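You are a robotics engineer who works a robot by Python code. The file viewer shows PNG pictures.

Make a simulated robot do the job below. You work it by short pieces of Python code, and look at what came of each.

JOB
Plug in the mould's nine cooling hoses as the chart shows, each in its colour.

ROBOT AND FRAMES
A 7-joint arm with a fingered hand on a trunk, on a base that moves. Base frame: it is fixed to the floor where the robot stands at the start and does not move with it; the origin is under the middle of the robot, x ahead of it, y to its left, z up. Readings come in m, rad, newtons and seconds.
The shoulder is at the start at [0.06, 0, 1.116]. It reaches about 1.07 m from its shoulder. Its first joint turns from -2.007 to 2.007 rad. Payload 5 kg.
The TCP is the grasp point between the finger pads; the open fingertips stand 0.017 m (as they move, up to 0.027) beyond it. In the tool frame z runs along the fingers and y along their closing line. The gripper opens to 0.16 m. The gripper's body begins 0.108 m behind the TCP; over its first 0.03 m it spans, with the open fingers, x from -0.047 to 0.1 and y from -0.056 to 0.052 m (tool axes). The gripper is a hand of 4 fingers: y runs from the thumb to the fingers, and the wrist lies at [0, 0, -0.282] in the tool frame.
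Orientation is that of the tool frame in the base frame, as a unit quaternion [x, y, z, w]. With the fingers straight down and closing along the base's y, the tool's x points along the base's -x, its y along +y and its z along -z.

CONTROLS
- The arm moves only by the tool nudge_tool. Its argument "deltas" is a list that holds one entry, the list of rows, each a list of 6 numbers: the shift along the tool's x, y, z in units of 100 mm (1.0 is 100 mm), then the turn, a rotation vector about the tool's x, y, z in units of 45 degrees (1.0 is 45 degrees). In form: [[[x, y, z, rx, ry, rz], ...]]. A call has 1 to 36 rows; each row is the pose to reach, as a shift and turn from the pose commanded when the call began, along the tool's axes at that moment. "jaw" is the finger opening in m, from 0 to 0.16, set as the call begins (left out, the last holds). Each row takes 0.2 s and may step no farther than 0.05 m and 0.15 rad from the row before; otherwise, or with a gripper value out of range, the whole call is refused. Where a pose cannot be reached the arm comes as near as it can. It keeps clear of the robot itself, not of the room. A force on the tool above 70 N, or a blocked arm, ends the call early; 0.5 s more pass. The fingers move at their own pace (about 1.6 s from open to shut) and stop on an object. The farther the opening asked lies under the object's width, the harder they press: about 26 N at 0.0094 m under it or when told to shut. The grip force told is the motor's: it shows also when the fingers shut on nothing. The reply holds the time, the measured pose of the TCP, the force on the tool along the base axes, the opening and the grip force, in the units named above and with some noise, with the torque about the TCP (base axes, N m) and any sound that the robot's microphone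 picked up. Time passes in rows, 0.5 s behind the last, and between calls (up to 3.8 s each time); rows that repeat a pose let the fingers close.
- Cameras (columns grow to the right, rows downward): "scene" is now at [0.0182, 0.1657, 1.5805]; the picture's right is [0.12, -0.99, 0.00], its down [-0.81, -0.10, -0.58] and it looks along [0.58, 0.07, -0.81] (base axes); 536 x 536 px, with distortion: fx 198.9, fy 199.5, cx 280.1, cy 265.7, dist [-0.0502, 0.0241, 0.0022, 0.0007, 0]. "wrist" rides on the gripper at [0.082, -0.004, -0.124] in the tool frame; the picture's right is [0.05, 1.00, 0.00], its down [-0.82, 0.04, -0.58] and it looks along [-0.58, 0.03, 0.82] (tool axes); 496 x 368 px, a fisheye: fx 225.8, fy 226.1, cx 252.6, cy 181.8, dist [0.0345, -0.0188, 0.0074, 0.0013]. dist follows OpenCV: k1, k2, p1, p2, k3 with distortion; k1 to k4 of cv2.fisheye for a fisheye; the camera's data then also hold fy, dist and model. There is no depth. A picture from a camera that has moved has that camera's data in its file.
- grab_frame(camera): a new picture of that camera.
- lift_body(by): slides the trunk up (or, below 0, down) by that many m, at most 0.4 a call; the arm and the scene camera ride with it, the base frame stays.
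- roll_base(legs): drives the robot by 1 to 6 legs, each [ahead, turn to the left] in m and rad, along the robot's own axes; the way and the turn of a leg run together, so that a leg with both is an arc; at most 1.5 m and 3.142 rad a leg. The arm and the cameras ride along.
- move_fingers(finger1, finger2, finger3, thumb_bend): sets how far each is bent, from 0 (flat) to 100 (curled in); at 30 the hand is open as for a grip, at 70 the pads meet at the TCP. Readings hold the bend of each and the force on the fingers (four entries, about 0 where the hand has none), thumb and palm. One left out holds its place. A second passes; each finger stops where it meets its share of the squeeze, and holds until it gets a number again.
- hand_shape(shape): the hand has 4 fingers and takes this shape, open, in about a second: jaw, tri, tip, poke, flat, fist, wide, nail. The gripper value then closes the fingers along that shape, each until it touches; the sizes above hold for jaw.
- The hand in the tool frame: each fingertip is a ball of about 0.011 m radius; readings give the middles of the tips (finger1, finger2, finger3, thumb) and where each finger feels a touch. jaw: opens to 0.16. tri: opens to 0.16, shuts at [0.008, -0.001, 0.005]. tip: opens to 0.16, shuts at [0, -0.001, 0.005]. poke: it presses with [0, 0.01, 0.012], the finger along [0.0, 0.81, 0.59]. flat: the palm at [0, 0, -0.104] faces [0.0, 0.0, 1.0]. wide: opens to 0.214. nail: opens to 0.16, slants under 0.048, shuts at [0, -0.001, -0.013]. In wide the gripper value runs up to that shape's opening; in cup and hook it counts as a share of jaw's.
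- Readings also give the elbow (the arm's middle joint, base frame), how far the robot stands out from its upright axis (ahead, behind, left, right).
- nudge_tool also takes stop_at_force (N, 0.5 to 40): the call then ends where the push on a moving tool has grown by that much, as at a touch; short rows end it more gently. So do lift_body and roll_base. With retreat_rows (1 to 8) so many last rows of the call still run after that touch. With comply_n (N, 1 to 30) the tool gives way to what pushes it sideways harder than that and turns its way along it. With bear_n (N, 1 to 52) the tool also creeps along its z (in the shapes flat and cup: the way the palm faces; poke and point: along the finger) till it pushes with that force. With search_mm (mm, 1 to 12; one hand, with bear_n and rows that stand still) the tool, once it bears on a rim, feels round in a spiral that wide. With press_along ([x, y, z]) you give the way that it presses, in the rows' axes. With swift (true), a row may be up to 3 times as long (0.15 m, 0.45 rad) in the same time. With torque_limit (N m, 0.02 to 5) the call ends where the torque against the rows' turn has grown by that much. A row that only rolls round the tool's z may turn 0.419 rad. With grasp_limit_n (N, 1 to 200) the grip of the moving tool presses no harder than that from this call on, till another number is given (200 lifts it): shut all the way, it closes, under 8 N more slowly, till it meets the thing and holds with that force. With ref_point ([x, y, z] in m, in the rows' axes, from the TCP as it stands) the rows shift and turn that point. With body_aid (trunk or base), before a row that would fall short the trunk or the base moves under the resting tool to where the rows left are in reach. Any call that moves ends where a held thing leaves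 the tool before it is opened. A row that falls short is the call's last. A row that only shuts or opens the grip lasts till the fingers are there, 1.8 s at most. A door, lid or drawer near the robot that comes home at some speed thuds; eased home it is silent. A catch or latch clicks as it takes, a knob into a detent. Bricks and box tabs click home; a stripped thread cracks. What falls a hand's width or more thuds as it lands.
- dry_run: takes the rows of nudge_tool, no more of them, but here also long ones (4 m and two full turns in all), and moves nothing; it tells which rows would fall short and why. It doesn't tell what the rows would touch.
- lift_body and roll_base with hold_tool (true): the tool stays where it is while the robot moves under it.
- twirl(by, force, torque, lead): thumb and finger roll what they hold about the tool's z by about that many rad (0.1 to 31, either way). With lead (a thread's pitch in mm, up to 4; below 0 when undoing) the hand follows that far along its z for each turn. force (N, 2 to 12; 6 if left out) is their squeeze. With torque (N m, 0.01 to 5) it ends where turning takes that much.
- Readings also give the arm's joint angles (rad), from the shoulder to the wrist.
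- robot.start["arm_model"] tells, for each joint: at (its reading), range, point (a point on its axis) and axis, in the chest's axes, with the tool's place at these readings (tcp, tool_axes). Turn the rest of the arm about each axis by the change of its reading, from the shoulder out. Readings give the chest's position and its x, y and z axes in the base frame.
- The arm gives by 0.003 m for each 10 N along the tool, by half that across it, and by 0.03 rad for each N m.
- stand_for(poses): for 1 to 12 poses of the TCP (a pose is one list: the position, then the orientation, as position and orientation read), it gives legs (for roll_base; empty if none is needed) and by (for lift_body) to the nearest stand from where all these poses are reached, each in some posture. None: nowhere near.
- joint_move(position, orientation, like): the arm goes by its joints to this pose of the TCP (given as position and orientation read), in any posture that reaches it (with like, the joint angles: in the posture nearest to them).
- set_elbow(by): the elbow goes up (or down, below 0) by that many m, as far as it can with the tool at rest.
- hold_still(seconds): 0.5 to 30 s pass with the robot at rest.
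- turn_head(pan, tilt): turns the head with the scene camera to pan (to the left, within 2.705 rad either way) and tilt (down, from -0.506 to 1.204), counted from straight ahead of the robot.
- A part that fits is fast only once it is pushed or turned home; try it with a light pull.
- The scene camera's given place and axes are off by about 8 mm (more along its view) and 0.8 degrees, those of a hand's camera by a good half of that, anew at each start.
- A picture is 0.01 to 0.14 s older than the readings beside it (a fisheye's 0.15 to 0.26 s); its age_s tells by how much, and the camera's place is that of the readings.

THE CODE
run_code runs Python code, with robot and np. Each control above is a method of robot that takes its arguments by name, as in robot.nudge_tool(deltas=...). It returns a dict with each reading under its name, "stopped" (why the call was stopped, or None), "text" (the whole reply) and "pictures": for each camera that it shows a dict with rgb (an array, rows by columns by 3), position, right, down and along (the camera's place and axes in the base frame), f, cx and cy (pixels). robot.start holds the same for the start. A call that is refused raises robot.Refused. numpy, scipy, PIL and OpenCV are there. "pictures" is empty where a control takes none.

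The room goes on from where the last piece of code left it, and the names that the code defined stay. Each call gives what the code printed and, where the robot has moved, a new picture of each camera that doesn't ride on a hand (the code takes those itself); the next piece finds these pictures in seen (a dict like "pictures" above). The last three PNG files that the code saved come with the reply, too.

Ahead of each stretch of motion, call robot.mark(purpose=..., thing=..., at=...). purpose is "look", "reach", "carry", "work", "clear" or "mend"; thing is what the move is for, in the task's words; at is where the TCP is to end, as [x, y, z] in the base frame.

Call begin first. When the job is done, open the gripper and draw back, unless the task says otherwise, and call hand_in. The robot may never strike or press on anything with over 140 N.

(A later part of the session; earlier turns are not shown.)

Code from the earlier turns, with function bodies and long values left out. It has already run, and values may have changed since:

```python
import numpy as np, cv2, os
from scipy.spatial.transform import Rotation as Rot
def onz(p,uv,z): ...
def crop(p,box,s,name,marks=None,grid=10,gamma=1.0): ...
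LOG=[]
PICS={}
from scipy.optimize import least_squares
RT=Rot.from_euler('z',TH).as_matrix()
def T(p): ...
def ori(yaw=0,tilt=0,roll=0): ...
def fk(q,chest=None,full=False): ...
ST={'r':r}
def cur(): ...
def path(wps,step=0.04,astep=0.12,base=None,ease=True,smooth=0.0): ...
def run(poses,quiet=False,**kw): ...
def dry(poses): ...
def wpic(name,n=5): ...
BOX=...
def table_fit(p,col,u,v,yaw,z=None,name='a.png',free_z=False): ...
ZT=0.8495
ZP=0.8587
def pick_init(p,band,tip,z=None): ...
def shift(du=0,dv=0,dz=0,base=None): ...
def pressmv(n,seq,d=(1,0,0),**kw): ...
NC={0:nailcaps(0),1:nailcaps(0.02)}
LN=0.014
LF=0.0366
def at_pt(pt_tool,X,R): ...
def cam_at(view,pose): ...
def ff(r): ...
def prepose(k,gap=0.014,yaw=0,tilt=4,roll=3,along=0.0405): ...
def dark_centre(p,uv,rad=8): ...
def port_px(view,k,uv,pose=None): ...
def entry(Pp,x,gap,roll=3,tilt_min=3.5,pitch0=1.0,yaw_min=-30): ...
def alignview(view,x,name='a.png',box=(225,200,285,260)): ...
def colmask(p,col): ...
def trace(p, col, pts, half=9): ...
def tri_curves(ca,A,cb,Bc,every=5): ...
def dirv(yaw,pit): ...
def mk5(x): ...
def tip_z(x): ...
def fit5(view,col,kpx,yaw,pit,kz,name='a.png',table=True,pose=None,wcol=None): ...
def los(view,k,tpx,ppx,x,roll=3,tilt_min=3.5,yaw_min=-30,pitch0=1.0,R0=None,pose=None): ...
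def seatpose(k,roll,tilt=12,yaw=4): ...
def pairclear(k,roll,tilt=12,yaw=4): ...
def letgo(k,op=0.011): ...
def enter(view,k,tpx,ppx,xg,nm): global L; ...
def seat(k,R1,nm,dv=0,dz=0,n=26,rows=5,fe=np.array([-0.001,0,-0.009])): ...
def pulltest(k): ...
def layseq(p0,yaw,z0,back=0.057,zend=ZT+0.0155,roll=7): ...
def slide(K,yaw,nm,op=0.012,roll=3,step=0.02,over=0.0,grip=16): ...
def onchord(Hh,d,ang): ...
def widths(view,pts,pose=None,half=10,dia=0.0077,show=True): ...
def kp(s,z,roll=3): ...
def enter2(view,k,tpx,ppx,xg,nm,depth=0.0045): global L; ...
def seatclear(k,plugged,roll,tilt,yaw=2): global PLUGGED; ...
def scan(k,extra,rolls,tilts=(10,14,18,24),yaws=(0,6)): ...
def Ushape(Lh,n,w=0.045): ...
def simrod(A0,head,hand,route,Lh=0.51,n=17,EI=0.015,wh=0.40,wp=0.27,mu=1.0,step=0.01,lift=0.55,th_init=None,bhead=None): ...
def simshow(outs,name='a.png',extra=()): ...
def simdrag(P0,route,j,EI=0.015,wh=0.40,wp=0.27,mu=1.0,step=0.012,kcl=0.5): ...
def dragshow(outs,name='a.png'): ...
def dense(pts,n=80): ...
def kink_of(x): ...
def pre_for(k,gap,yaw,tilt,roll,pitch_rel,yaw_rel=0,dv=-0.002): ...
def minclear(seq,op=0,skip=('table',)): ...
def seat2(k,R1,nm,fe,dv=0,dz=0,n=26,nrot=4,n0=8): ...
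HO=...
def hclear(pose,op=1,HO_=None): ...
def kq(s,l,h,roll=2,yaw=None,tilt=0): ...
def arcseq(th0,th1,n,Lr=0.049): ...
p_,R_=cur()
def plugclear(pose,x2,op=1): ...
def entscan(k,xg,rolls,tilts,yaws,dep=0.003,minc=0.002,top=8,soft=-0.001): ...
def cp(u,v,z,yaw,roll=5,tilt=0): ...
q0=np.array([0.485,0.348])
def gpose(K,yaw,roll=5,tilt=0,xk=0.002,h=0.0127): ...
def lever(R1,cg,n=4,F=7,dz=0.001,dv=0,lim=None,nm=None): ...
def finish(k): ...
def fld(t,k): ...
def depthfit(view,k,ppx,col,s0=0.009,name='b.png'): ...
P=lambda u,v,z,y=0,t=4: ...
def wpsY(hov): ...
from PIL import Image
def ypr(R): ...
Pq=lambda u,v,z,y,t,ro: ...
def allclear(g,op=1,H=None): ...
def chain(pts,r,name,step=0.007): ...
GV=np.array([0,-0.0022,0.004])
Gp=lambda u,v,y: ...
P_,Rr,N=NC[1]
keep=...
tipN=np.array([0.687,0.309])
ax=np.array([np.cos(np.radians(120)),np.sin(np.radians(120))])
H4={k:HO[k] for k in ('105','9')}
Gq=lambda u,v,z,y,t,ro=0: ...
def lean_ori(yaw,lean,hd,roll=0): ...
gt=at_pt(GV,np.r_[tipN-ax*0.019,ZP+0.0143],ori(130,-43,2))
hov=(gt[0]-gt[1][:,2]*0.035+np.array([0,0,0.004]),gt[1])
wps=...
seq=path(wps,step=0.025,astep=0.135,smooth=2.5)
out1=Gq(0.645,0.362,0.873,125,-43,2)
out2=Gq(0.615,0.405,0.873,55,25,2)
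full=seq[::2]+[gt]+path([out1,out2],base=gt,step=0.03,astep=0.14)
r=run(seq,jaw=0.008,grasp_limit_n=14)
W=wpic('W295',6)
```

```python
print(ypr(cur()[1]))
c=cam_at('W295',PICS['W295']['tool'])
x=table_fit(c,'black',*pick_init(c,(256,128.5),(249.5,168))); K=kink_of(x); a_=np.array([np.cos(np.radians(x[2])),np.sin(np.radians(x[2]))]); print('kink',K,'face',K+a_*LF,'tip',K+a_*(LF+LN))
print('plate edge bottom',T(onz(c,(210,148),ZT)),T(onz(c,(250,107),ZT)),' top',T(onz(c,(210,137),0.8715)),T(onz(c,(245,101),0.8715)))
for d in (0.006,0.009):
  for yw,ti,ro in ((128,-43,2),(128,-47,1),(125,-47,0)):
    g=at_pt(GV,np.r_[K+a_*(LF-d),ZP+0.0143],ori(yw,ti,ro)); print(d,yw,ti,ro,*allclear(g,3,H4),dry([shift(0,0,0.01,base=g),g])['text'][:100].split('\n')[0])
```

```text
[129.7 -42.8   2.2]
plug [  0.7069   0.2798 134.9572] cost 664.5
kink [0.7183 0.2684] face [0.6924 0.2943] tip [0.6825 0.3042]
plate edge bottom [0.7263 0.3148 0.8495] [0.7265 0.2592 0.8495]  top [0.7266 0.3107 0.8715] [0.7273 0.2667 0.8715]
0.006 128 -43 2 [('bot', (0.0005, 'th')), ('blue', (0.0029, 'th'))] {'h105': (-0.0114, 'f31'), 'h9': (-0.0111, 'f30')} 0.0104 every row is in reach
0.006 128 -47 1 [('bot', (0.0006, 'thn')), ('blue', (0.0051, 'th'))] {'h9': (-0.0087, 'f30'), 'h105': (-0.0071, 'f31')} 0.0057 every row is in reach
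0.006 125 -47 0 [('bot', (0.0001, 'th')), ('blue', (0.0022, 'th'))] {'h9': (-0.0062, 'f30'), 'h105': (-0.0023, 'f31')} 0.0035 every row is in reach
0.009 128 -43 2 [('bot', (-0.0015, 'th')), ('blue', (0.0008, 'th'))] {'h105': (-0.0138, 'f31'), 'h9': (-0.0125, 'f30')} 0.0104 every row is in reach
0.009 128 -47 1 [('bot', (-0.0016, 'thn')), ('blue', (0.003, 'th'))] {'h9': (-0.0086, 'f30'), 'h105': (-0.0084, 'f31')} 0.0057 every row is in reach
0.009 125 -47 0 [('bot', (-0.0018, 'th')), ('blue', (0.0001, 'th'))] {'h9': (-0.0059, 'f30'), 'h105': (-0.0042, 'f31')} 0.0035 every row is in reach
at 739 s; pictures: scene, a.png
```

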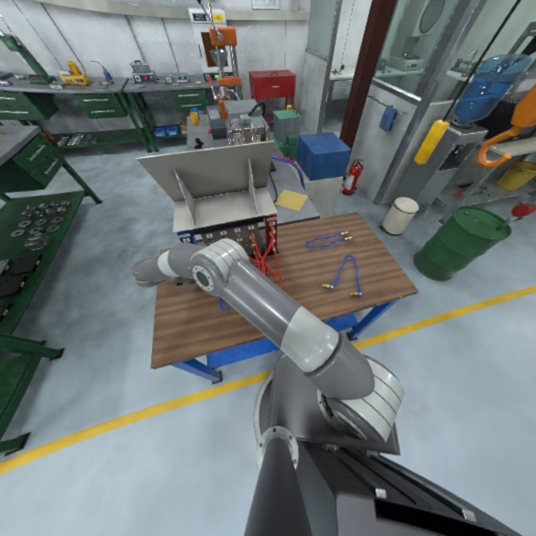

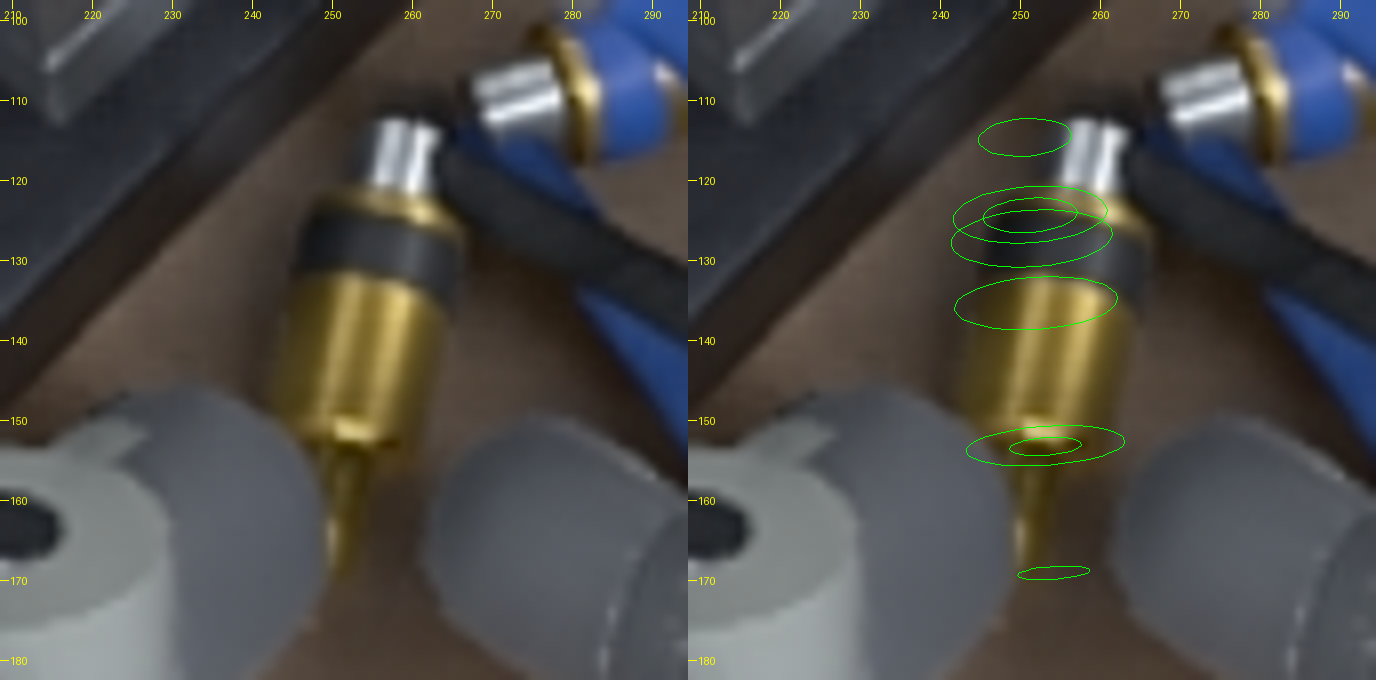

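```python
Kk=T(onz(c,(258.5,115),ZP)); Ff=T(onz(c,(251.8,153.5),ZP)); print(Kk,Ff,np.linalg.norm(Kk-Ff))
a_=(Ff-Kk)[:2]/np.linalg.norm((Ff-Kk)[:2]); print(np.degrees(np.arctan2(a_[1],a_[0])))
BOX['bot']=([0.726,0.025,0.85],[0.9,0.324,0.872])
GV=np.array([0,-0.0002,0.005])
gt=at_pt(GV,np.r_[Ff[:2]-a_*0.0075,ZP+0.0140],ori(126,-46,1)); print(T(gt[0]+gt[1]@GV),*allclear(gt,3,H4))
seq=path([shift(-0.002,0.003,0.013,base=gt),shift(0,0,0.005,base=gt)],step=0.008,smooth=2)
r=run(seq,stop_at_force=4); ff(r)
W=wpic('W296',5); crop(W,(215,110,295,190),10,'a.png',grid=5,gamma=0.6)
print('groove',T(cur()[0]+cur()[1]@GV))
```

```text
[0.7128 0.2637 0.8587] [0.6932 0.2952 0.8587] 0.037135477948356026
121.87203618398395
[0.6972 0.2888 0.8727] [('blue', (0.0007, 'th')), ('bot', (0.0014, 'th'))] {'h9': (-0.0084, 'f30'), 'h105': (-0.0057, 'f31')} 0.0067
t 740.8 uvz [0.6958 0.2914 0.8821] F(uvz) [-2.2  0.8  2.9] Tq [-0.14  0.23 -0.17] gap 0.0078 grip 0.0 stop None
   q [-1.004, 1.279, 0.291, 0.979, -1.604, 1.58, -2.976] elbow [0.365 0.202 1.284] chest z 1.2085
   >> touch: [-, -, -, [0.0066, -0.0652, -0.0421]]
   >> joints allow a turn about the tool's z of: [5.934, 0.0]
   >> stops so far: 1, the hardest at 97 N
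   [-2.1562  0.8066  2.9   ] ['finger forces: [0.0, 0.0, 0.1, 0.0, 0.6, 0.0]'] ['touch: [-, -, -, [0.0066, -0.0652, -0.0421]]'] []
groove [0.698  0.2886 0.8786]
at 741 s; pictures: scene, a.png
```

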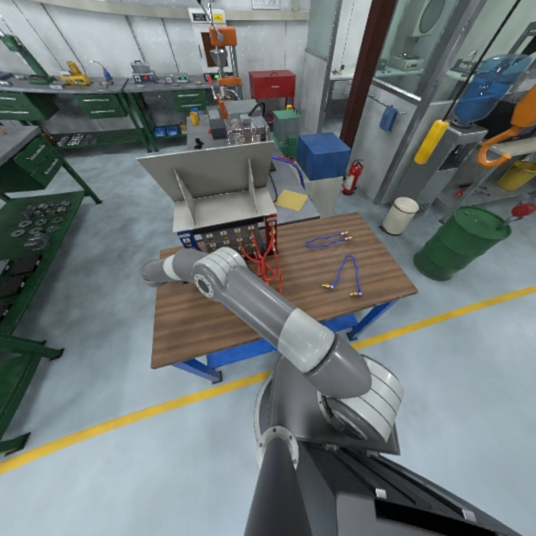

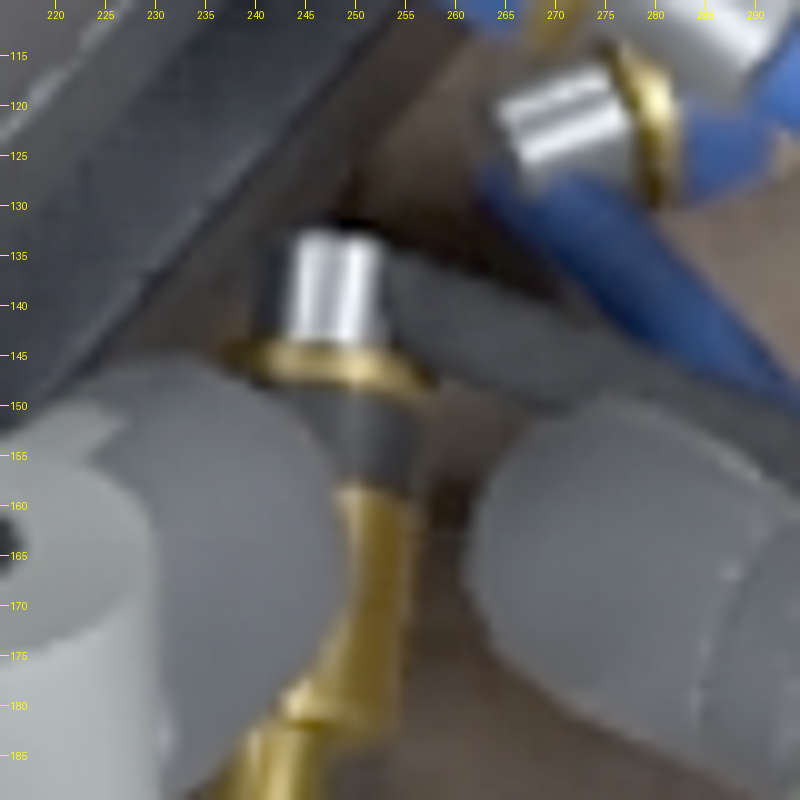

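```python
ST['cmd']=(cur()[0],ST['cmd'][1])
s=shift(-0.0008,0.0003,-0.0008)
e=shift(-0.0135,0.027,0,base=s)
robot.mark(purpose='mend',thing='black hose, slide the dropped plug into the open',at=[float(x) for x in Gq(0.615,0.405,0.873,55,25,2)[0]])
r=pressmv(4,[s,s,s]+path([e],base=s,step=0.004),d=(0,0,-1)); ff(r); print(r['bend'],r['fingertips'])
W=wpic('W297',5); crop(W,(215,110,295,200),9,'a.png',grid=5,gamma=0.6)
print('groove',T(cur()[0]+cur()[1]@GV))
```

```text
(ended 0.0092 m, 0.002 rad off the last row)
t 743.8 uvz [0.6823 0.3194 0.8722] F(uvz) [ 0.7 -0.5 -0.1] Tq [-0.02  0.02  0.05] gap 0.0078 grip 0.1 stop None
   q [-1.054, 1.318, 0.286, 0.922, -1.597, 1.607, -2.979] elbow [0.354 0.216 1.272] chest z 1.2085
   >> joints allow a turn about the tool's z of: [5.934, 0.0]
   >> stops so far: 1, the hardest at 97 N
   [ 0.6583 -0.4967 -0.1   ] ['finger forces: [0.0, 0.0, 0.0, 0.0, 0.0, 0.1]'] [] []
[2.0, 68.0, 1.0, 68.0] [[0.0298, 0.1233, -0.0136], [0.0004, 0.0146, 0.0064], [-0.0298, 0.1256, -0.0149], [-0.0008, -0.0165, 0.0038]]
groove [0.6846 0.3166 0.8687]
at 744 s; pictures: scene, a.png
```

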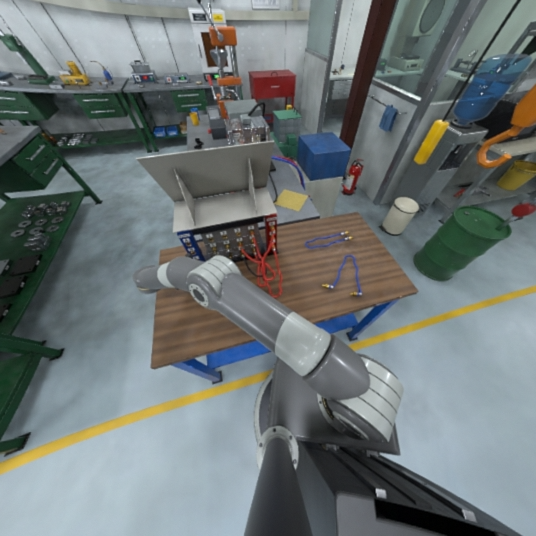

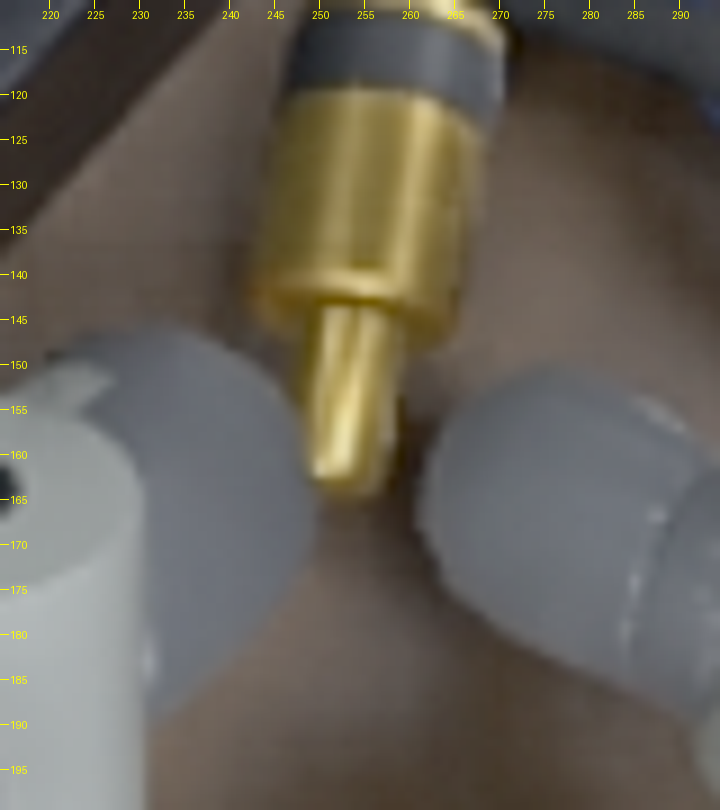

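```python
c=cam_at('W297',PICS['W297']['tool'])
Image.fromarray(PICS['W297']['rgb']).resize((992,736),Image.LANCZOS).save('c.png')
Image.fromarray(PICS['W296']['rgb']).resize((992,736),Image.LANCZOS).save('b.png')
crop(PICS['W297'],(225,85,295,175),9,'a.png',grid=5,gamma=0.6)
Bd=T(onz(c,(258.3,119.5),ZP)); Ff=T(onz(c,(254.2,145.5),ZP)); Tt=T(onz(c,(252.7,163.5),ZP)); print(Bd,Ff,Tt)
a_=(Tt-Bd)[:2]/np.linalg.norm((Tt-Bd)[:2]); print(np.degrees(np.arctan2(a_[1],a_[0])))
for d in (0.005,0.007):
  for yw,ti,ro in ((126,-46,1),(121,-47,2),(121,-50,3),(118,-50,2)):
    g=at_pt(GV,np.r_[Ff[:2]-a_*d,ZP+0.0140],ori(yw,ti,ro)); print(d,yw,ti,ro,*allclear(g,3,H4))
```

```text
[0.7057 0.2826 0.8587] [0.6952 0.3015 0.8587] [0.6877 0.3131 0.8587]
120.6128421638489
0.005 126 -46 1 [('blue', (0.0001, 'th')), ('bot', (0.0008, 'th'))] {'h9': (-0.0026, 'f30'), 'h105': (-0.0015, 'f31')} 0.0067
0.005 121 -47 2 [('blue', (-0.0058, 'th')), ('bot', (-0.0006, 'th'))] {'h105': (0.0037, 'f31')} 0.0083
0.005 121 -50 3 [('blue', (-0.0052, 'th')), ('bot', (-0.0011, 'th'))] {'h105': (0.0041, 'f31')} 0.0086
0.005 118 -50 2 [('blue', (-0.0082, 'th')), ('bot', (-0.0016, 'th'))] {'h105': (0.0066, 'f10')} 0.0065
0.007 126 -46 1 [('blue', (-0.0009, 'th')), ('bot', (-0.0001, 'th'))] {'h9': (-0.0038, 'f30'), 'h105': (-0.0029, 'f31')} 0.0067
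0.007 121 -47 2 [('blue', (-0.0068, 'th')), ('bot', (-0.0016, 'th'))] {'h105': (0.0025, 'f31')} 0.0083
0.007 121 -50 3 [('blue', (-0.0063, 'th')), ('bot', (-0.0019, 'th'))] {'h105': (0.0029, 'f31')} 0.0086
0.007 118 -50 2 [('blue', (-0.0092, 'th')), ('bot', (-0.0023, 'th'))] {'h105': (0.0061, 'f10')} 0.0065
at 744 s; pictures: c.png, b.png, a.png
```

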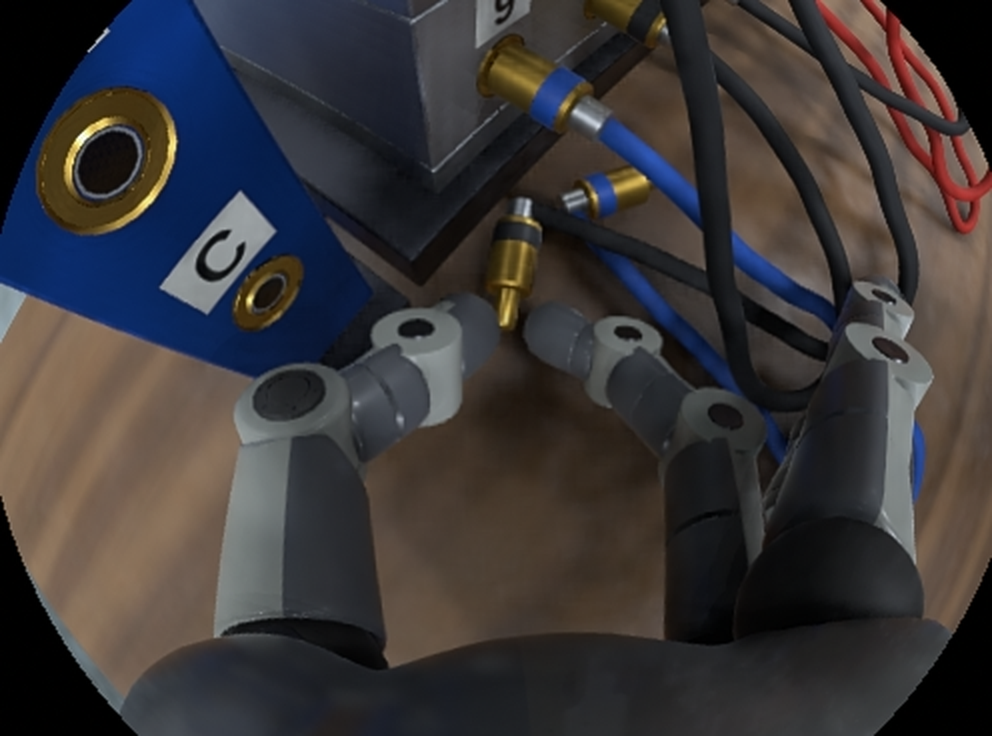

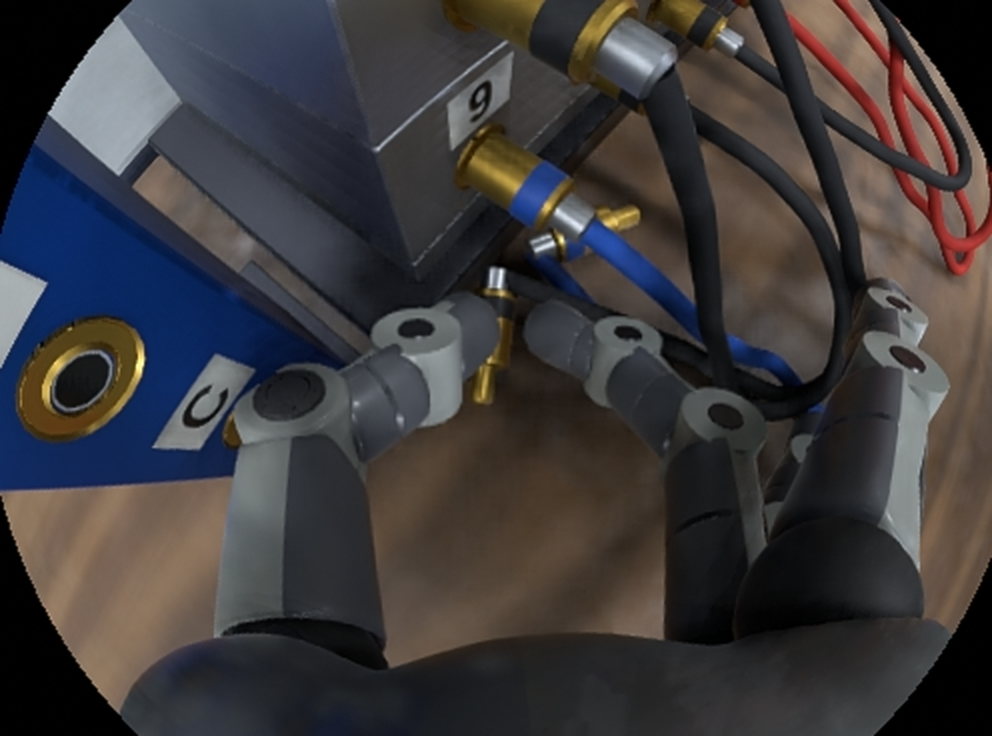

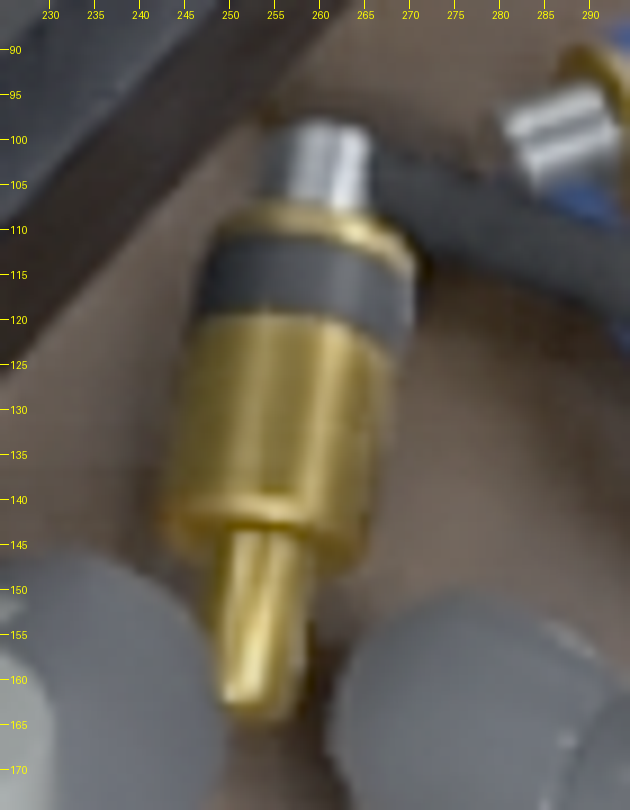

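```python
R0=ST['cmd'][1]
g=at_pt(GV,np.r_[Ff[:2]+a_*0.0098,0.8662],R0); print(*allclear(g,3,H4))
robot.mark(purpose='mend',thing='black hose, dropped plug for port 3',at=[float(x) for x in g[0]])
r=run(path([g],step=0.004),stop_at_force=4); ff(r)
print('groove',T(cur()[0]+cur()[1]@GV))
s=ST['cmd']
r=run([s,s,s],jaw=0,grasp_limit_n=6); ff(r); print(r['bend'],r['fingertips'])
W=wpic('W298',5); crop(W,(215,100,295,190),9,'a.png',grid=5,gamma=0.6)
```

```text
[('bbase', (0.0038, 'th')), ('bot', (0.0077, 'th'))] {'h105': (-0.0029, 'f10')} 0.0003
t 745.1 uvz [0.6861 0.3131 0.8702] F(uvz) [-1.   1.6  3.6] Tq [-0.15  0.4  -0.26] gap 0.0078 grip 0.0 stop None
   q [-1.045, 1.325, 0.284, 0.908, -1.59, 1.607, -2.995] elbow [0.358 0.217 1.27 ] chest z 1.2085
   >> joints allow a turn about the tool's z of: [5.934, 0.0]
   >> stops so far: 1, the hardest at 97 N
   [-1.043   1.6377  3.6   ] ['finger forces: [0.0, 0.0, 0.0, 0.1, 0.1, 0.0]'] [] []
groove [0.6883 0.3103 0.8667]
t 746.8 uvz [0.6847 0.312  0.8728] F(uvz) [-1.8  0.4  3.9] Tq [-0.24  0.57 -0.12] gap 0.0 grip 4.8 stop None
   q [-1.045, 1.323, 0.284, 0.908, -1.588, 1.613, -3.007] elbow [0.357 0.215 1.267] chest z 1.2092
   >> joints allow a turn about the tool's z of: [5.934, 0.0]
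   >> stops so far: 1, the hardest at 97 N
   [-4.0615  1.1808  6.1   ] ['finger forces: [0.1, 0.1, 0.0, 0.1, 0.0, 0.0]'] [] []
[12.0, 71.0, 6.0, 70.0] [[0.0293, 0.1122, -0.0044], [-0.0003, 0.0076, 0.0056], [-0.0303, 0.1195, -0.0095], [0.0007, -0.0097, 0.003]]
at 747 s; pictures: scene, a.png
```

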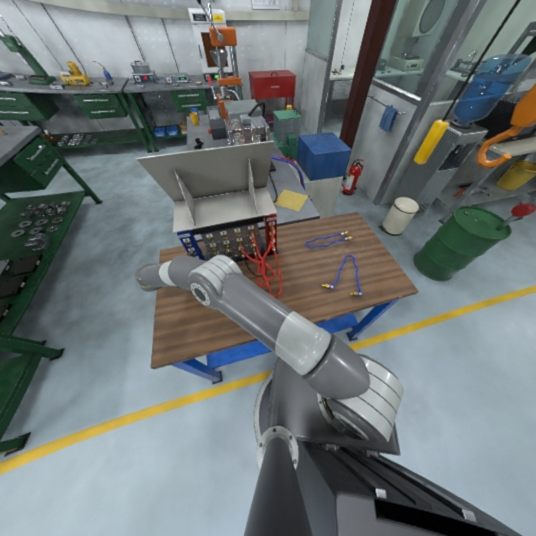

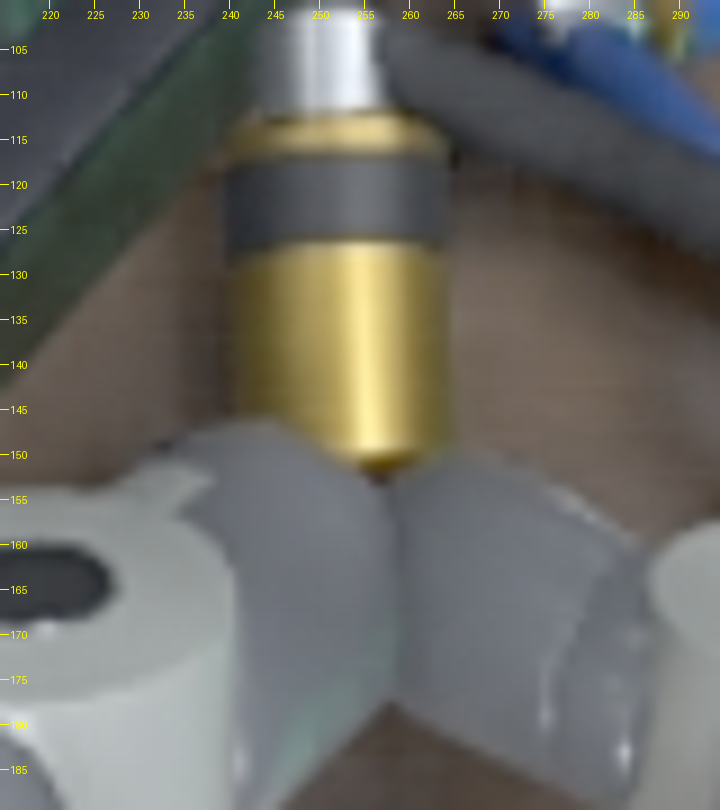

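```python
p0=np.array([0.6883,0.3103,0.8655]); dd=np.array([np.cos(np.radians(132)),np.sin(np.radians(132)),0])
seq=[at_pt(GV,p0+dd*s_,ori(125-40*s_,-46,ro)) for s_,ro in ((0,3),(0.0005,4.5),(0.002,5.5),(0.005,6),(0.009,6.5),(0.013,7),(0.017,7),(0.020,7),(0.022,7))]
print([allclear(s,3,H4)[0][0] for s in seq[:4]])
r=run(seq,stop_at_force=10); ff(r); print(r['bend'],r['fingertips'])
W=wpic('W299',5); crop(W,(215,80,295,180),8,'a.png',grid=5,gamma=0.6)
print('groove',T(cur()[0]+cur()[1]@GV),ypr(cur()[1]))
```

```text
[('bbase', (0.0045, 'th')), ('bbase', (0.0045, 'th')), ('bbase', (0.005, 'th')), ('bbase', (0.0066, 'th'))]
   (ended 0.0219 m, 0.075 rad off the last row)
t 748.1 uvz [0.6852 0.3129 0.8726] F(uvz) [-2.9  0.9  6.1] Tq [-0.2   0.64 -0.13] gap 0.0 grip 5.4 stop None
   q [-1.051, 1.335, 0.279, 0.878, -1.581, 1.637, -3.042] elbow [0.356 0.22  1.262] chest z 1.2092
   >> out of reach, approached as far as the arm can: row 3 (row 3: joint 7 at its end (1 is at the shoulder); short by 0.003 m and 0.07 rad)
   >> joints allow a turn about the tool's z of: [5.934, 0.0]
   >> stops so far: 1, the hardest at 97 N
   [-2.8787  0.896   6.1   ] ['finger forces: [0.0, 0.0, 0.0, 0.0, 0.0, 0.0]'] [] []
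[19.0, 71.0, 8.0, 70.0] [[0.0303, 0.1036, -0.0009], [0.0005, 0.0065, 0.0049], [-0.0301, 0.1165, -0.0074], [0.0007, -0.0097, 0.003]]
groove [0.6873 0.31   0.8691] [125.3 -45.4   2.9]
at 748 s; pictures: scene, a.png
```

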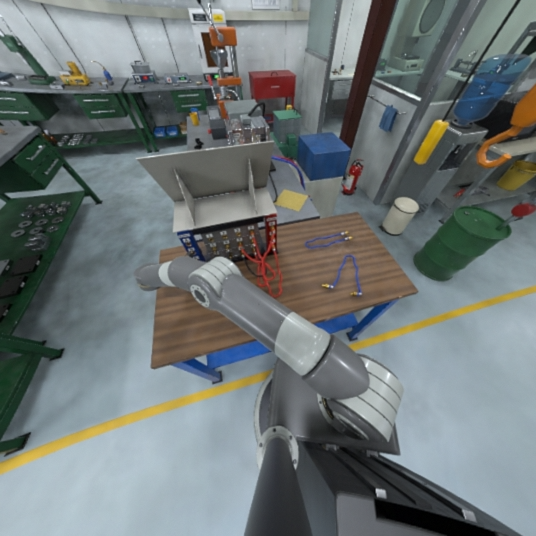

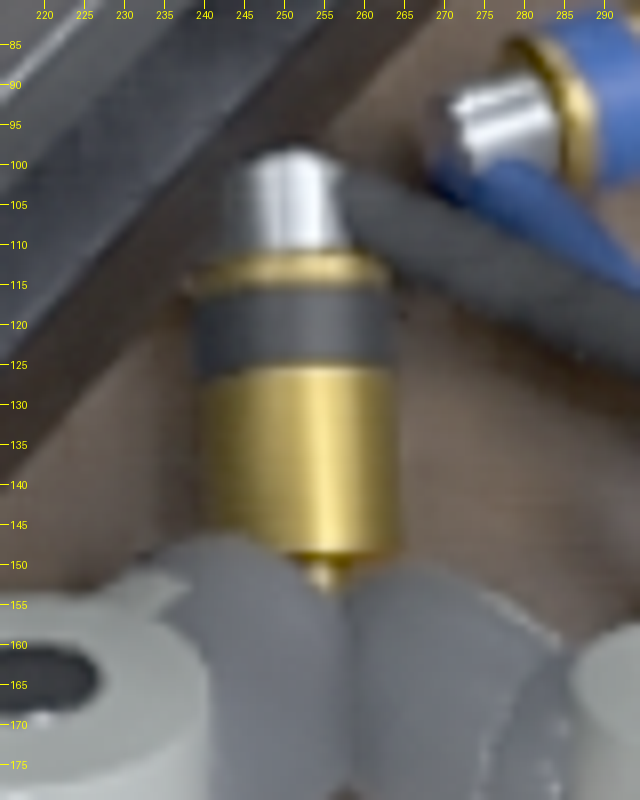

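```python
p0=np.array([0.6878,0.3100,0.8660])
seq=[at_pt(GV,p0+dd*s_,ori(yw,-45,ro)) for s_,yw,ro in ((0,123.5,2.5),(0,123,2.5),(0,123,2.5),(0,123,2.5),(0.001,122.5,2.7),(0.003,122,3),(0.006,121,3),(0.010,120,3.3),(0.014,119,3.5),(0.018,118,3.5),(0.021,117,3.5),(0.022,117,3.5))]
print([allclear(s,3,H4)[0][0] for s in seq[2:7]]); d=dry(seq)['text']; print(d[:150])
if d.startswith('every'):
    r=run(seq,jaw=0.001,grasp_limit_n=6); ff(r); print(r['bend'],r['fingertips'])
    W=wpic('W300',5); crop(W,(215,80,295,180),8,'a.png',grid=5,gamma=0.6)
    print('groove',T(cur()[0]+cur()[1]@GV),ypr(cur()[1]))
```

```text
[('bbase', (0.0048, 'th')), ('bbase', (0.0048, 'th')), ('bbase', (0.0052, 'th')), ('blue', (0.006, 'th')), ('blue', (0.0069, 'th'))]
would fall short: row 6, 7, 8, 9, 10, 11, 12 (row 6: joint 7 at its end (1 is at the shoulder); short by 0.004 m and 0.017 rad; another posture of the
at 748 s; pictures: scene
```

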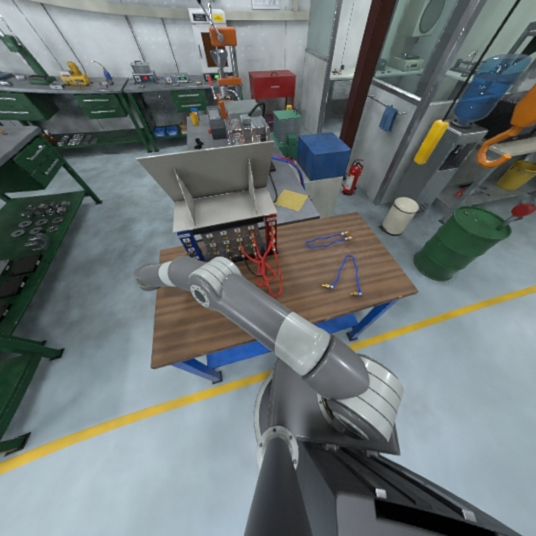

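```python
print(d)
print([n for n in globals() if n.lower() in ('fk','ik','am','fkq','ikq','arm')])
AM=robot.start['arm_model']; print(AM)
```

```text
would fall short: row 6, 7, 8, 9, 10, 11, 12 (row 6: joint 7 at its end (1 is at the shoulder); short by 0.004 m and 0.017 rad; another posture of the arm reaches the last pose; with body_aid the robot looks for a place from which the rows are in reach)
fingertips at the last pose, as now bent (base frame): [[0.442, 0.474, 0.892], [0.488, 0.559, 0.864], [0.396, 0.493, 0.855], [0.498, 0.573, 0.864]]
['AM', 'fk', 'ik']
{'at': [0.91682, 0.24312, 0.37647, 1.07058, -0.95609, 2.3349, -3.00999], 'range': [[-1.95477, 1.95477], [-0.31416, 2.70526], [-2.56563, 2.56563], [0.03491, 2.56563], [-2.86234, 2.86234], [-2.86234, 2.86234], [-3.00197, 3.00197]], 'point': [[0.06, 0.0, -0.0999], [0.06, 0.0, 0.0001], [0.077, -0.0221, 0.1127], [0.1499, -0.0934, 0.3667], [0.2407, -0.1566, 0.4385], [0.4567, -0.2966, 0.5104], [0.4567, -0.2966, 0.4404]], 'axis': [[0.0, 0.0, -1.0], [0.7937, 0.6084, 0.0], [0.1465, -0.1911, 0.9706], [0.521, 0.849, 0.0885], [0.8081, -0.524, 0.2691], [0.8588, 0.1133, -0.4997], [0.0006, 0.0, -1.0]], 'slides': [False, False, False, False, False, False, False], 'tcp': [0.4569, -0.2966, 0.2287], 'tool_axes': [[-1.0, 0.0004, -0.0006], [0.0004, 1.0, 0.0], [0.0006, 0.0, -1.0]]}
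at 748 s; pictures: none, as the robot has not moved
```

```python
r=ST['r']; CH=(np.array(r['chest_position']),np.array(r['chest_axes']).T)
q0=np.array(r['joint_angles']); p_,R_=fk(q0,CH); print(p_-cur()[0])
def ik3(pose,q3,q,ch=None):
    ch=ch or CH
    def res(z):
        qq=np.r_[z[:2],q3,z[2:]]; p,R=fk(qq,ch); return np.r_[p-pose[0],0.3*Rot.from_matrix(R@pose[1].T).as_rotvec()]
    s=least_squares(res,np.r_[q[:2],q[3:]]); qq=np.r_[s.x[:2],q3,s.x[2:]]
    return qq,np.linalg.norm(s.fun),T(fk(qq,ch,True)[2][3])
for nm,g in (('now',cur()),('117,-45,3.5',seq[-1]),('125,-45,3.5',at_pt(GV,p0+dd*0.022,ori(125,-45,3.5))),('117,-38,3.5',at_pt(GV,p0+dd*0.022,ori(117,-38,3.5)))):
    print(nm)
    for q3 in (-0.4,0,0.28,0.6,1.0):
        qq,e,el=ik3(g,q3,q0); print('  ',q3,np.round(qq,2),round(e,4),np.round(el,3))
```

```text
Traceback (most recent call last):
  File "code449", line 1, in <module>
    r=ST['r']; CH=(np.array(r['chest_position']),np.array(r['chest_axes']).T)
                            ~^^^^^^^^^^^^^^^^^^
KeyError: 'chest_position'
at 748 s; pictures: none, as the robot has not moved
```

```python
def rd(name,r=None):
    r=r or ST['r']; l=[l for l in r['text'].split('\n') if l.startswith(name+':')][0]; return np.array(eval(l.split(':',1)[1]))
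CH=(rd('chest position'),rd('chest axes').T)
q0=rd('joint angles'); p_,R_=fk(q0,CH); print(p_-cur()[0])
def ik3(pose,q3,q,ch=None):
    ch=ch or CH
    def res(z):
        qq=np.r_[z[:2],q3,z[2:]]; p,R=fk(qq,ch); return np.r_[p-pose[0],0.3*Rot.from_matrix(R@pose[1].T).as_rotvec()]
    s=least_squares(res,np.r_[q[:2],q[3:]]); qq=np.r_[s.x[:2],q3,s.x[2:]]
    return qq,np.linalg.norm(s.fun),T(fk(qq,ch,True)[2][3])
for nm,g in (('now',cur()),('117,-45,3.5',seq[-1]),('125,-45,3.5',at_pt(GV,p0+dd*0.022,ori(125,-45,3.5))),('117,-38,3.5',at_pt(GV,p0+dd*0.022,ori(117,-38,3.5)))):
    print(nm)
    for q3 in (-0.4,0,0.28,0.6,1.0):
        qq,e,el=ik3(g,q3,q0); print('  ',q3,np.round(qq,2),round(e,4),np.round(el,3))
```

```text
[ 0.0008 -0.0008  0.0001]
now
   -0.4 [-1.34  1.35 -0.4   0.88 -0.8   1.39 -3.16] 0.0 [0.296 0.279 1.258]
   0 [-1.17  1.32  0.    0.88 -1.26  1.51 -3.07] 0.0 [0.332 0.244 1.267]
   0.28 [-1.05  1.34  0.28  0.88 -1.58  1.64 -3.05] 0.0 [0.356 0.218 1.263]
   0.6 [-0.92  1.39  0.6   0.88 -1.96  1.81 -3.08] 0.0 [0.38  0.189 1.245]
   1.0 [-0.8   1.52  1.    0.88 -2.47  2.06 -3.21] 0.0 [0.401 0.156 1.206]
117,-45,3.5
   -0.4 [-1.3   1.49 -0.4   0.56 -0.85  1.72 -3.27] 0.0 [0.31  0.27  1.203]
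   0 [-1.19  1.47  0.    0.56 -1.28  1.8  -3.21] 0.0 [0.331 0.251 1.209]
   0.28 [-1.11  1.48  0.28  0.56 -1.6   1.88 -3.19] 0.0 [0.344 0.237 1.206]
   0.6 [-1.03  1.52  0.6   0.56 -1.97  1.99 -3.22] 0.0 [0.358 0.221 1.196]
   1.0 [-0.94  1.6   1.    0.56 -2.47  2.17 -3.31] 0.0 [0.369 0.204 1.175]
125,-45,3.5
   -0.4 [-1.36  1.37 -0.4   0.84 -0.8   1.44 -3.18] 0.0 [0.29  0.284 1.25 ]
   0 [-1.2   1.34  0.    0.84 -1.25  1.56 -3.09] 0.0 [0.325 0.252 1.26 ]
   0.28 [-1.08  1.35  0.28  0.84 -1.57  1.68 -3.07] 0.0 [0.349 0.228 1.255]
   0.6 [-0.96  1.41  0.6   0.84 -1.95  1.84 -3.09] 0.0 [0.372 0.201 1.239]
   1.0 [-0.84  1.54  1.    0.84 -2.46  2.09 -3.22] 0.0 [0.393 0.171 1.202]
117,-38,3.5
   -0.4 [-1.29  1.41 -0.4   0.69 -0.7   1.59 -3.26] 0.0 [0.313 0.267 1.237]
   0 [-1.15  1.38  0.    0.69 -1.13  1.66 -3.16] 0.0 [0.339 0.241 1.244]
   0.28 [-1.06  1.39  0.28  0.69 -1.44  1.74 -3.13] 0.0 [0.356 0.222 1.24 ]
   0.6 [-0.96  1.44  0.6   0.69 -1.81  1.87 -3.14] 0.0 [0.373 0.2   1.228]
   1.0 [-0.86  1.54  1.    0.69 -2.3   2.07 -3.22] 0.0 [0.389 0.178 1.2  ]
at 748 s; pictures: none, as the robot has not moved
```

```python
def bestq7(g,dz=0):
    ch=(CH[0]+np.array([0,0,dz]),CH[1]); o=[ik3(g,q3,q0,ch) for q3 in (-0.2,0.1,0.35,0.6,0.9)]
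    o=[x for x in o if x[1]<1e-3]
    if not o: return None
    b=max(o,key=lambda x:x[0][6]); return np.round(b[0],2).tolist(),np.round(b[2],2).tolist()
for dz in (-0.2,-0.1,0,0.1):
    print(dz,bestq7(at_pt(GV,p0+dd*0.022,ori(118,-45,3.5)),dz),bestq7(at_pt(GV,p0,ori(126,-45,3.5)),dz))
for yw in (125,135,145):
    for ti in (-35,-45): print(yw,ti,bestq7(at_pt(GV,p0,ori(yw,ti,3))))
```

```text
-0.2 ([-1.15, 1.13, 0.1, 0.73, -1.47, 2.0, -3.42], [0.32, 0.23, 1.14]) ([-1.01, 1.03, 0.35, 0.96, -1.64, 1.87, -3.32], [0.34, 0.19, 1.18])
-0.1 ([-1.06, 1.27, 0.35, 0.74, -1.68, 1.96, -3.25], [0.35, 0.22, 1.19]) ([-1.01, 1.17, 0.35, 0.96, -1.63, 1.74, -3.16], [0.35, 0.2, 1.23])
0 ([-1.08, 1.47, 0.35, 0.61, -1.67, 1.87, -3.17], [0.35, 0.23, 1.21]) ([-1.02, 1.35, 0.35, 0.87, -1.65, 1.66, -3.06], [0.36, 0.21, 1.26])
0.1 None ([-1.06, 1.59, 0.35, 0.64, -1.67, 1.62, -3.05], [0.35, 0.22, 1.26])
125 -35 ([-0.96, 1.28, 0.35, 0.93, -1.45, 1.53, -3.07], [0.37, 0.19, 1.28])
125 -45 ([-1.02, 1.35, 0.35, 0.86, -1.65, 1.67, -3.05], [0.36, 0.21, 1.26])
135 -35 ([-0.93, 1.2, 0.35, 1.11, -1.46, 1.36, -3.04], [0.37, 0.18, 1.32])
135 -45 ([-0.99, 1.25, 0.35, 1.09, -1.67, 1.48, -2.96], [0.36, 0.2, 1.3])
145 -35 ([-0.91, 1.13, 0.35, 1.26, -1.5, 1.2, -3.02], [0.37, 0.17, 1.34])
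145 -45 ([-1.11, 1.14, 0.1, 1.28, -1.46, 1.16, -2.88], [0.33, 0.22, 1.34])
at 748 s; pictures: none, as the robot has not moved
```

```python
dd=np.array([np.cos(np.radians(135)),np.sin(np.radians(135)),0])
seq=[at_pt(GV,p0+dd*s_,ori(yw,-45.5,ro)) for s_,yw,ro in ((0,126.5,2.5),(0,127.5,2.7),(0,128,2.8),(0,128,2.8),(0.001,128.5,3),(0.003,129,3),(0.006,129.5,3),(0.010,130,3),(0.014,130.5,3),(0.018,131,3),(0.021,131,3),(0.022,131,3))]
d=dry(seq)['text']; print(d[:150])
if d.startswith('every'):
    r=run(seq,jaw=0.001,grasp_limit_n=6); ff(r); print(r['bend'],r['fingertips'])
    W=wpic('W300',5); crop(W,(215,80,295,180),8,'a.png',grid=5,gamma=0.6)
    print('groove',T(cur()[0]+cur()[1]@GV),ypr(cur()[1]))
```

```text
every row is in reach
fingertips at the last pose, as now bent (base frame): [[0.464, 0.463, 0.891], [0.489, 0.557, 0.864], [0.415, 0.471, 0.854], [0.
t 750.8 uvz [0.6742 0.3249 0.8705] F(uvz) [ 3.7 -3.3 12.9] Tq [-0.66  1.16  0.53] gap 0.0 grip 6.1 stop None
   q [-1.063, 1.29, 0.286, 0.991, -1.604, 1.562, -3.019] elbow [0.352 0.219 1.282] chest z 1.2092
   >> joints allow a turn about the tool's z of: [5.934, 0.0]
   >> stops so far: 1, the hardest at 97 N
   [ 3.7012 -3.3092 12.9   ] ['finger forces: [0.0, 0.0, 0.0, 0.1, 0.0, 0.0]'] [] []
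[27.0, 71.0, 11.0, 70.0] [[0.0299, 0.0938, 0.0055], [0.0, 0.0071, 0.0061], [-0.0299, 0.1123, -0.0042], [-0.0001, -0.0093, 0.0041]]
groove [0.6766 0.3222 0.867 ] [132.  -45.9   4.2]
at 751 s; pictures: scene, a.png
```

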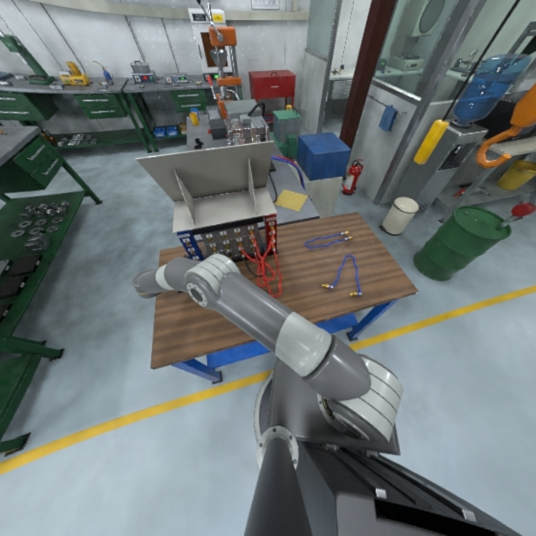

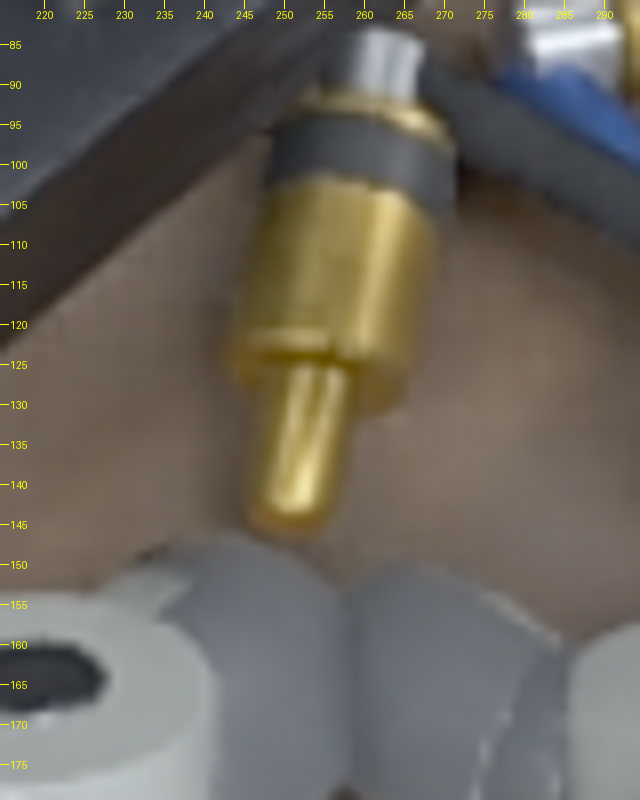

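```python
ST['cmd']=(cur()[0],ST['cmd'][1])
up=at_pt(GV,np.array([0.665,0.336,0.918]),ori(132,-46,0))
seq=path([shift(-0.001,0.001,0.008),up],step=0.015,smooth=2); d=dry(seq)['text']; print(d[:100])
robot.mark(purpose='mend',thing='black hose, dropped plug for port 3',at=[float(x) for x in up[0]])
r=run(seq,jaw=0.008,grasp_limit_n=200); ff(r)
r=robot.move_fingers(finger1=0,finger2=69,finger3=100,thumb_bend=67); ST['r']=r; LOG.append(r['text']); print(r['bend'],r['fingertips'])
W=wpic('W301',5); Image.fromarray(W['rgb']).resize((992,736),Image.LANCZOS).save('c.png')
```

```text
every row is in reach
fingertips at the last pose, as now bent (base frame): [[0.455, 0.476, 0.934],
t 752.3 uvz [0.6585 0.342  0.9181] F(uvz) [ 0.3  0.5 -0.1] Tq [ 0.01 -0.01 -0.02] gap 0.0077 grip 0.1 stop None
   q [-1.079, 1.159, 0.293, 1.14, -1.611, 1.531, -2.899] elbow [0.335 0.217 1.333] chest z 1.2091
   >> joints allow a turn about the tool's z of: [5.934, 0.0]
   >> stops so far: 1, the hardest at 97 N
   [ 0.3265  0.5132 -0.1   ] ['finger forces: [0.0, 0.1, 0.0, 0.1, 0.0, 0.0]'] [] []
[3.0, 69.0, 52.0, 67.0] [[0.0301, 0.122, -0.0115], [0.0008, 0.0125, 0.0059], [-0.0304, 0.0418, 0.0172], [-0.0003, -0.0179, 0.0039]]
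at 754 s; pictures: scene, c.png
```

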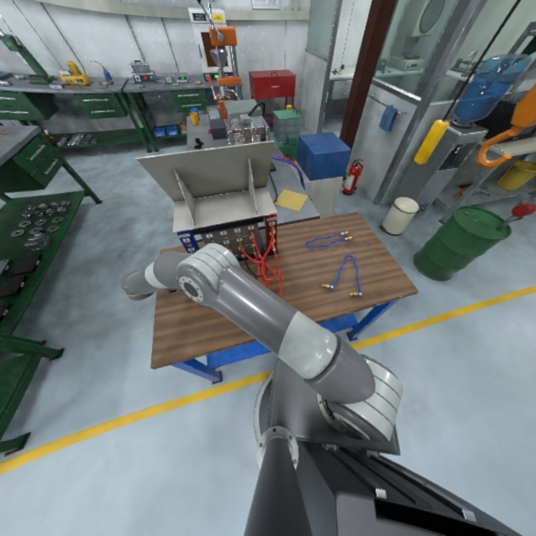

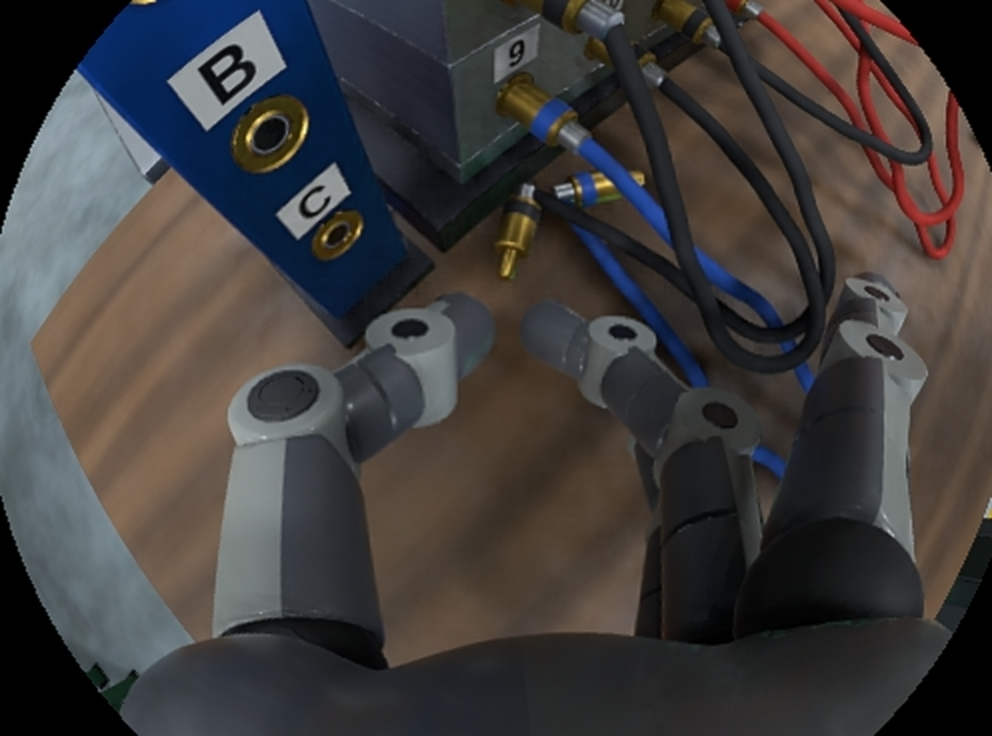

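```python
c=cam_at('W301',PICS['W301']['tool'])
x=table_fit(c,'black',*pick_init(c,(261.5,104),(253,138))); K=kink_of(x); a_=np.array([np.cos(np.radians(x[2])),np.sin(np.radians(x[2]))]); Ff=K+a_*LF; print('kink',K,'face',Ff,'tip',K+a_*(LF+LN))
P_,Rr,N=NC[3]
keep=[(p,r,n) for p,r,n in zip(P_,Rr,N) if not n.startswith('f3')]+chain([(-0.03,0.042,-0.11),(-0.03,0.036,-0.044),(-0.03,0.0,-0.03),(-0.03,-0.026,-0.042)],0.012,'f3')
NC[4]=(np.array([k[0] for k in keep]),np.array([k[1] for k in keep]),[k[2] for k in keep])
GV=np.array([0,-0.0022,0.005])
A=dense([(383,22),(392,70),(406,105),(413,135),(404,160),(385,168)]); B5=dense([(372,10),(385,50),(402,90),(418,125),(426,150)])
c5=cam_at('W297',PICS['W297']['tool']); 
for d in (0.006,):
  for yw,ti,ro in ((128,-46,0),(132,-46,0),(132,-46,-3),(135,-46,0),(132,-50,2)):
    g=at_pt(GV,np.r_[Ff-a_*d,ZP+0.0140],ori(yw,ti,ro)); print(d,yw,ti,ro,*allclear(g,4,H4),bestq7(g)[0][6],'f1 tip',np.round(T(g[0]+g[1]@np.array([0.03,0.124,-0.013])),3))
```

```text
plug [  0.7118   0.2803 126.3688] cost 686.1
kink [0.7214 0.2674] face [0.6996 0.2968] tip [0.6913 0.3081]
0.006 128 -46 0 [('bot', (-0.0027, 'thn')), ('blue', (-0.0009, 'th'))] {'h105': (-0.0013, 'f10')} 0.0139 -2.92 f1 tip [0.609 0.208 0.907]
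0.006 132 -46 0 [('bot', (-0.0026, 'thn')), ('blue', (0.0037, 'th'))] {'h105': (-0.0025, 'f2')} 0.0139 -2.89 f1 tip [0.615 0.202 0.907]
0.006 132 -46 -3 [('bot', (-0.0027, 'thn')), ('blue', (0.0052, 'th'))] {'h105': (-0.0046, 'f10')} 0.0138 -2.79 f1 tip [0.614 0.201 0.9  ]
0.006 135 -46 0 [('bot', (-0.0024, 'thn'))] {'h105': (-0.0049, 'f2'), 'h9': (0.0048, 'f2')} 0.0139 -2.86 f1 tip [0.62  0.197 0.907]
0.006 132 -50 2 [('bot', (-0.0026, 'thn')), ('blue', (0.0045, 'th'))] {'h105': (-0.0002, 'f2')} 0.0108 -2.93 f1 tip [0.614 0.204 0.912]
at 754 s; pictures: a.png
```

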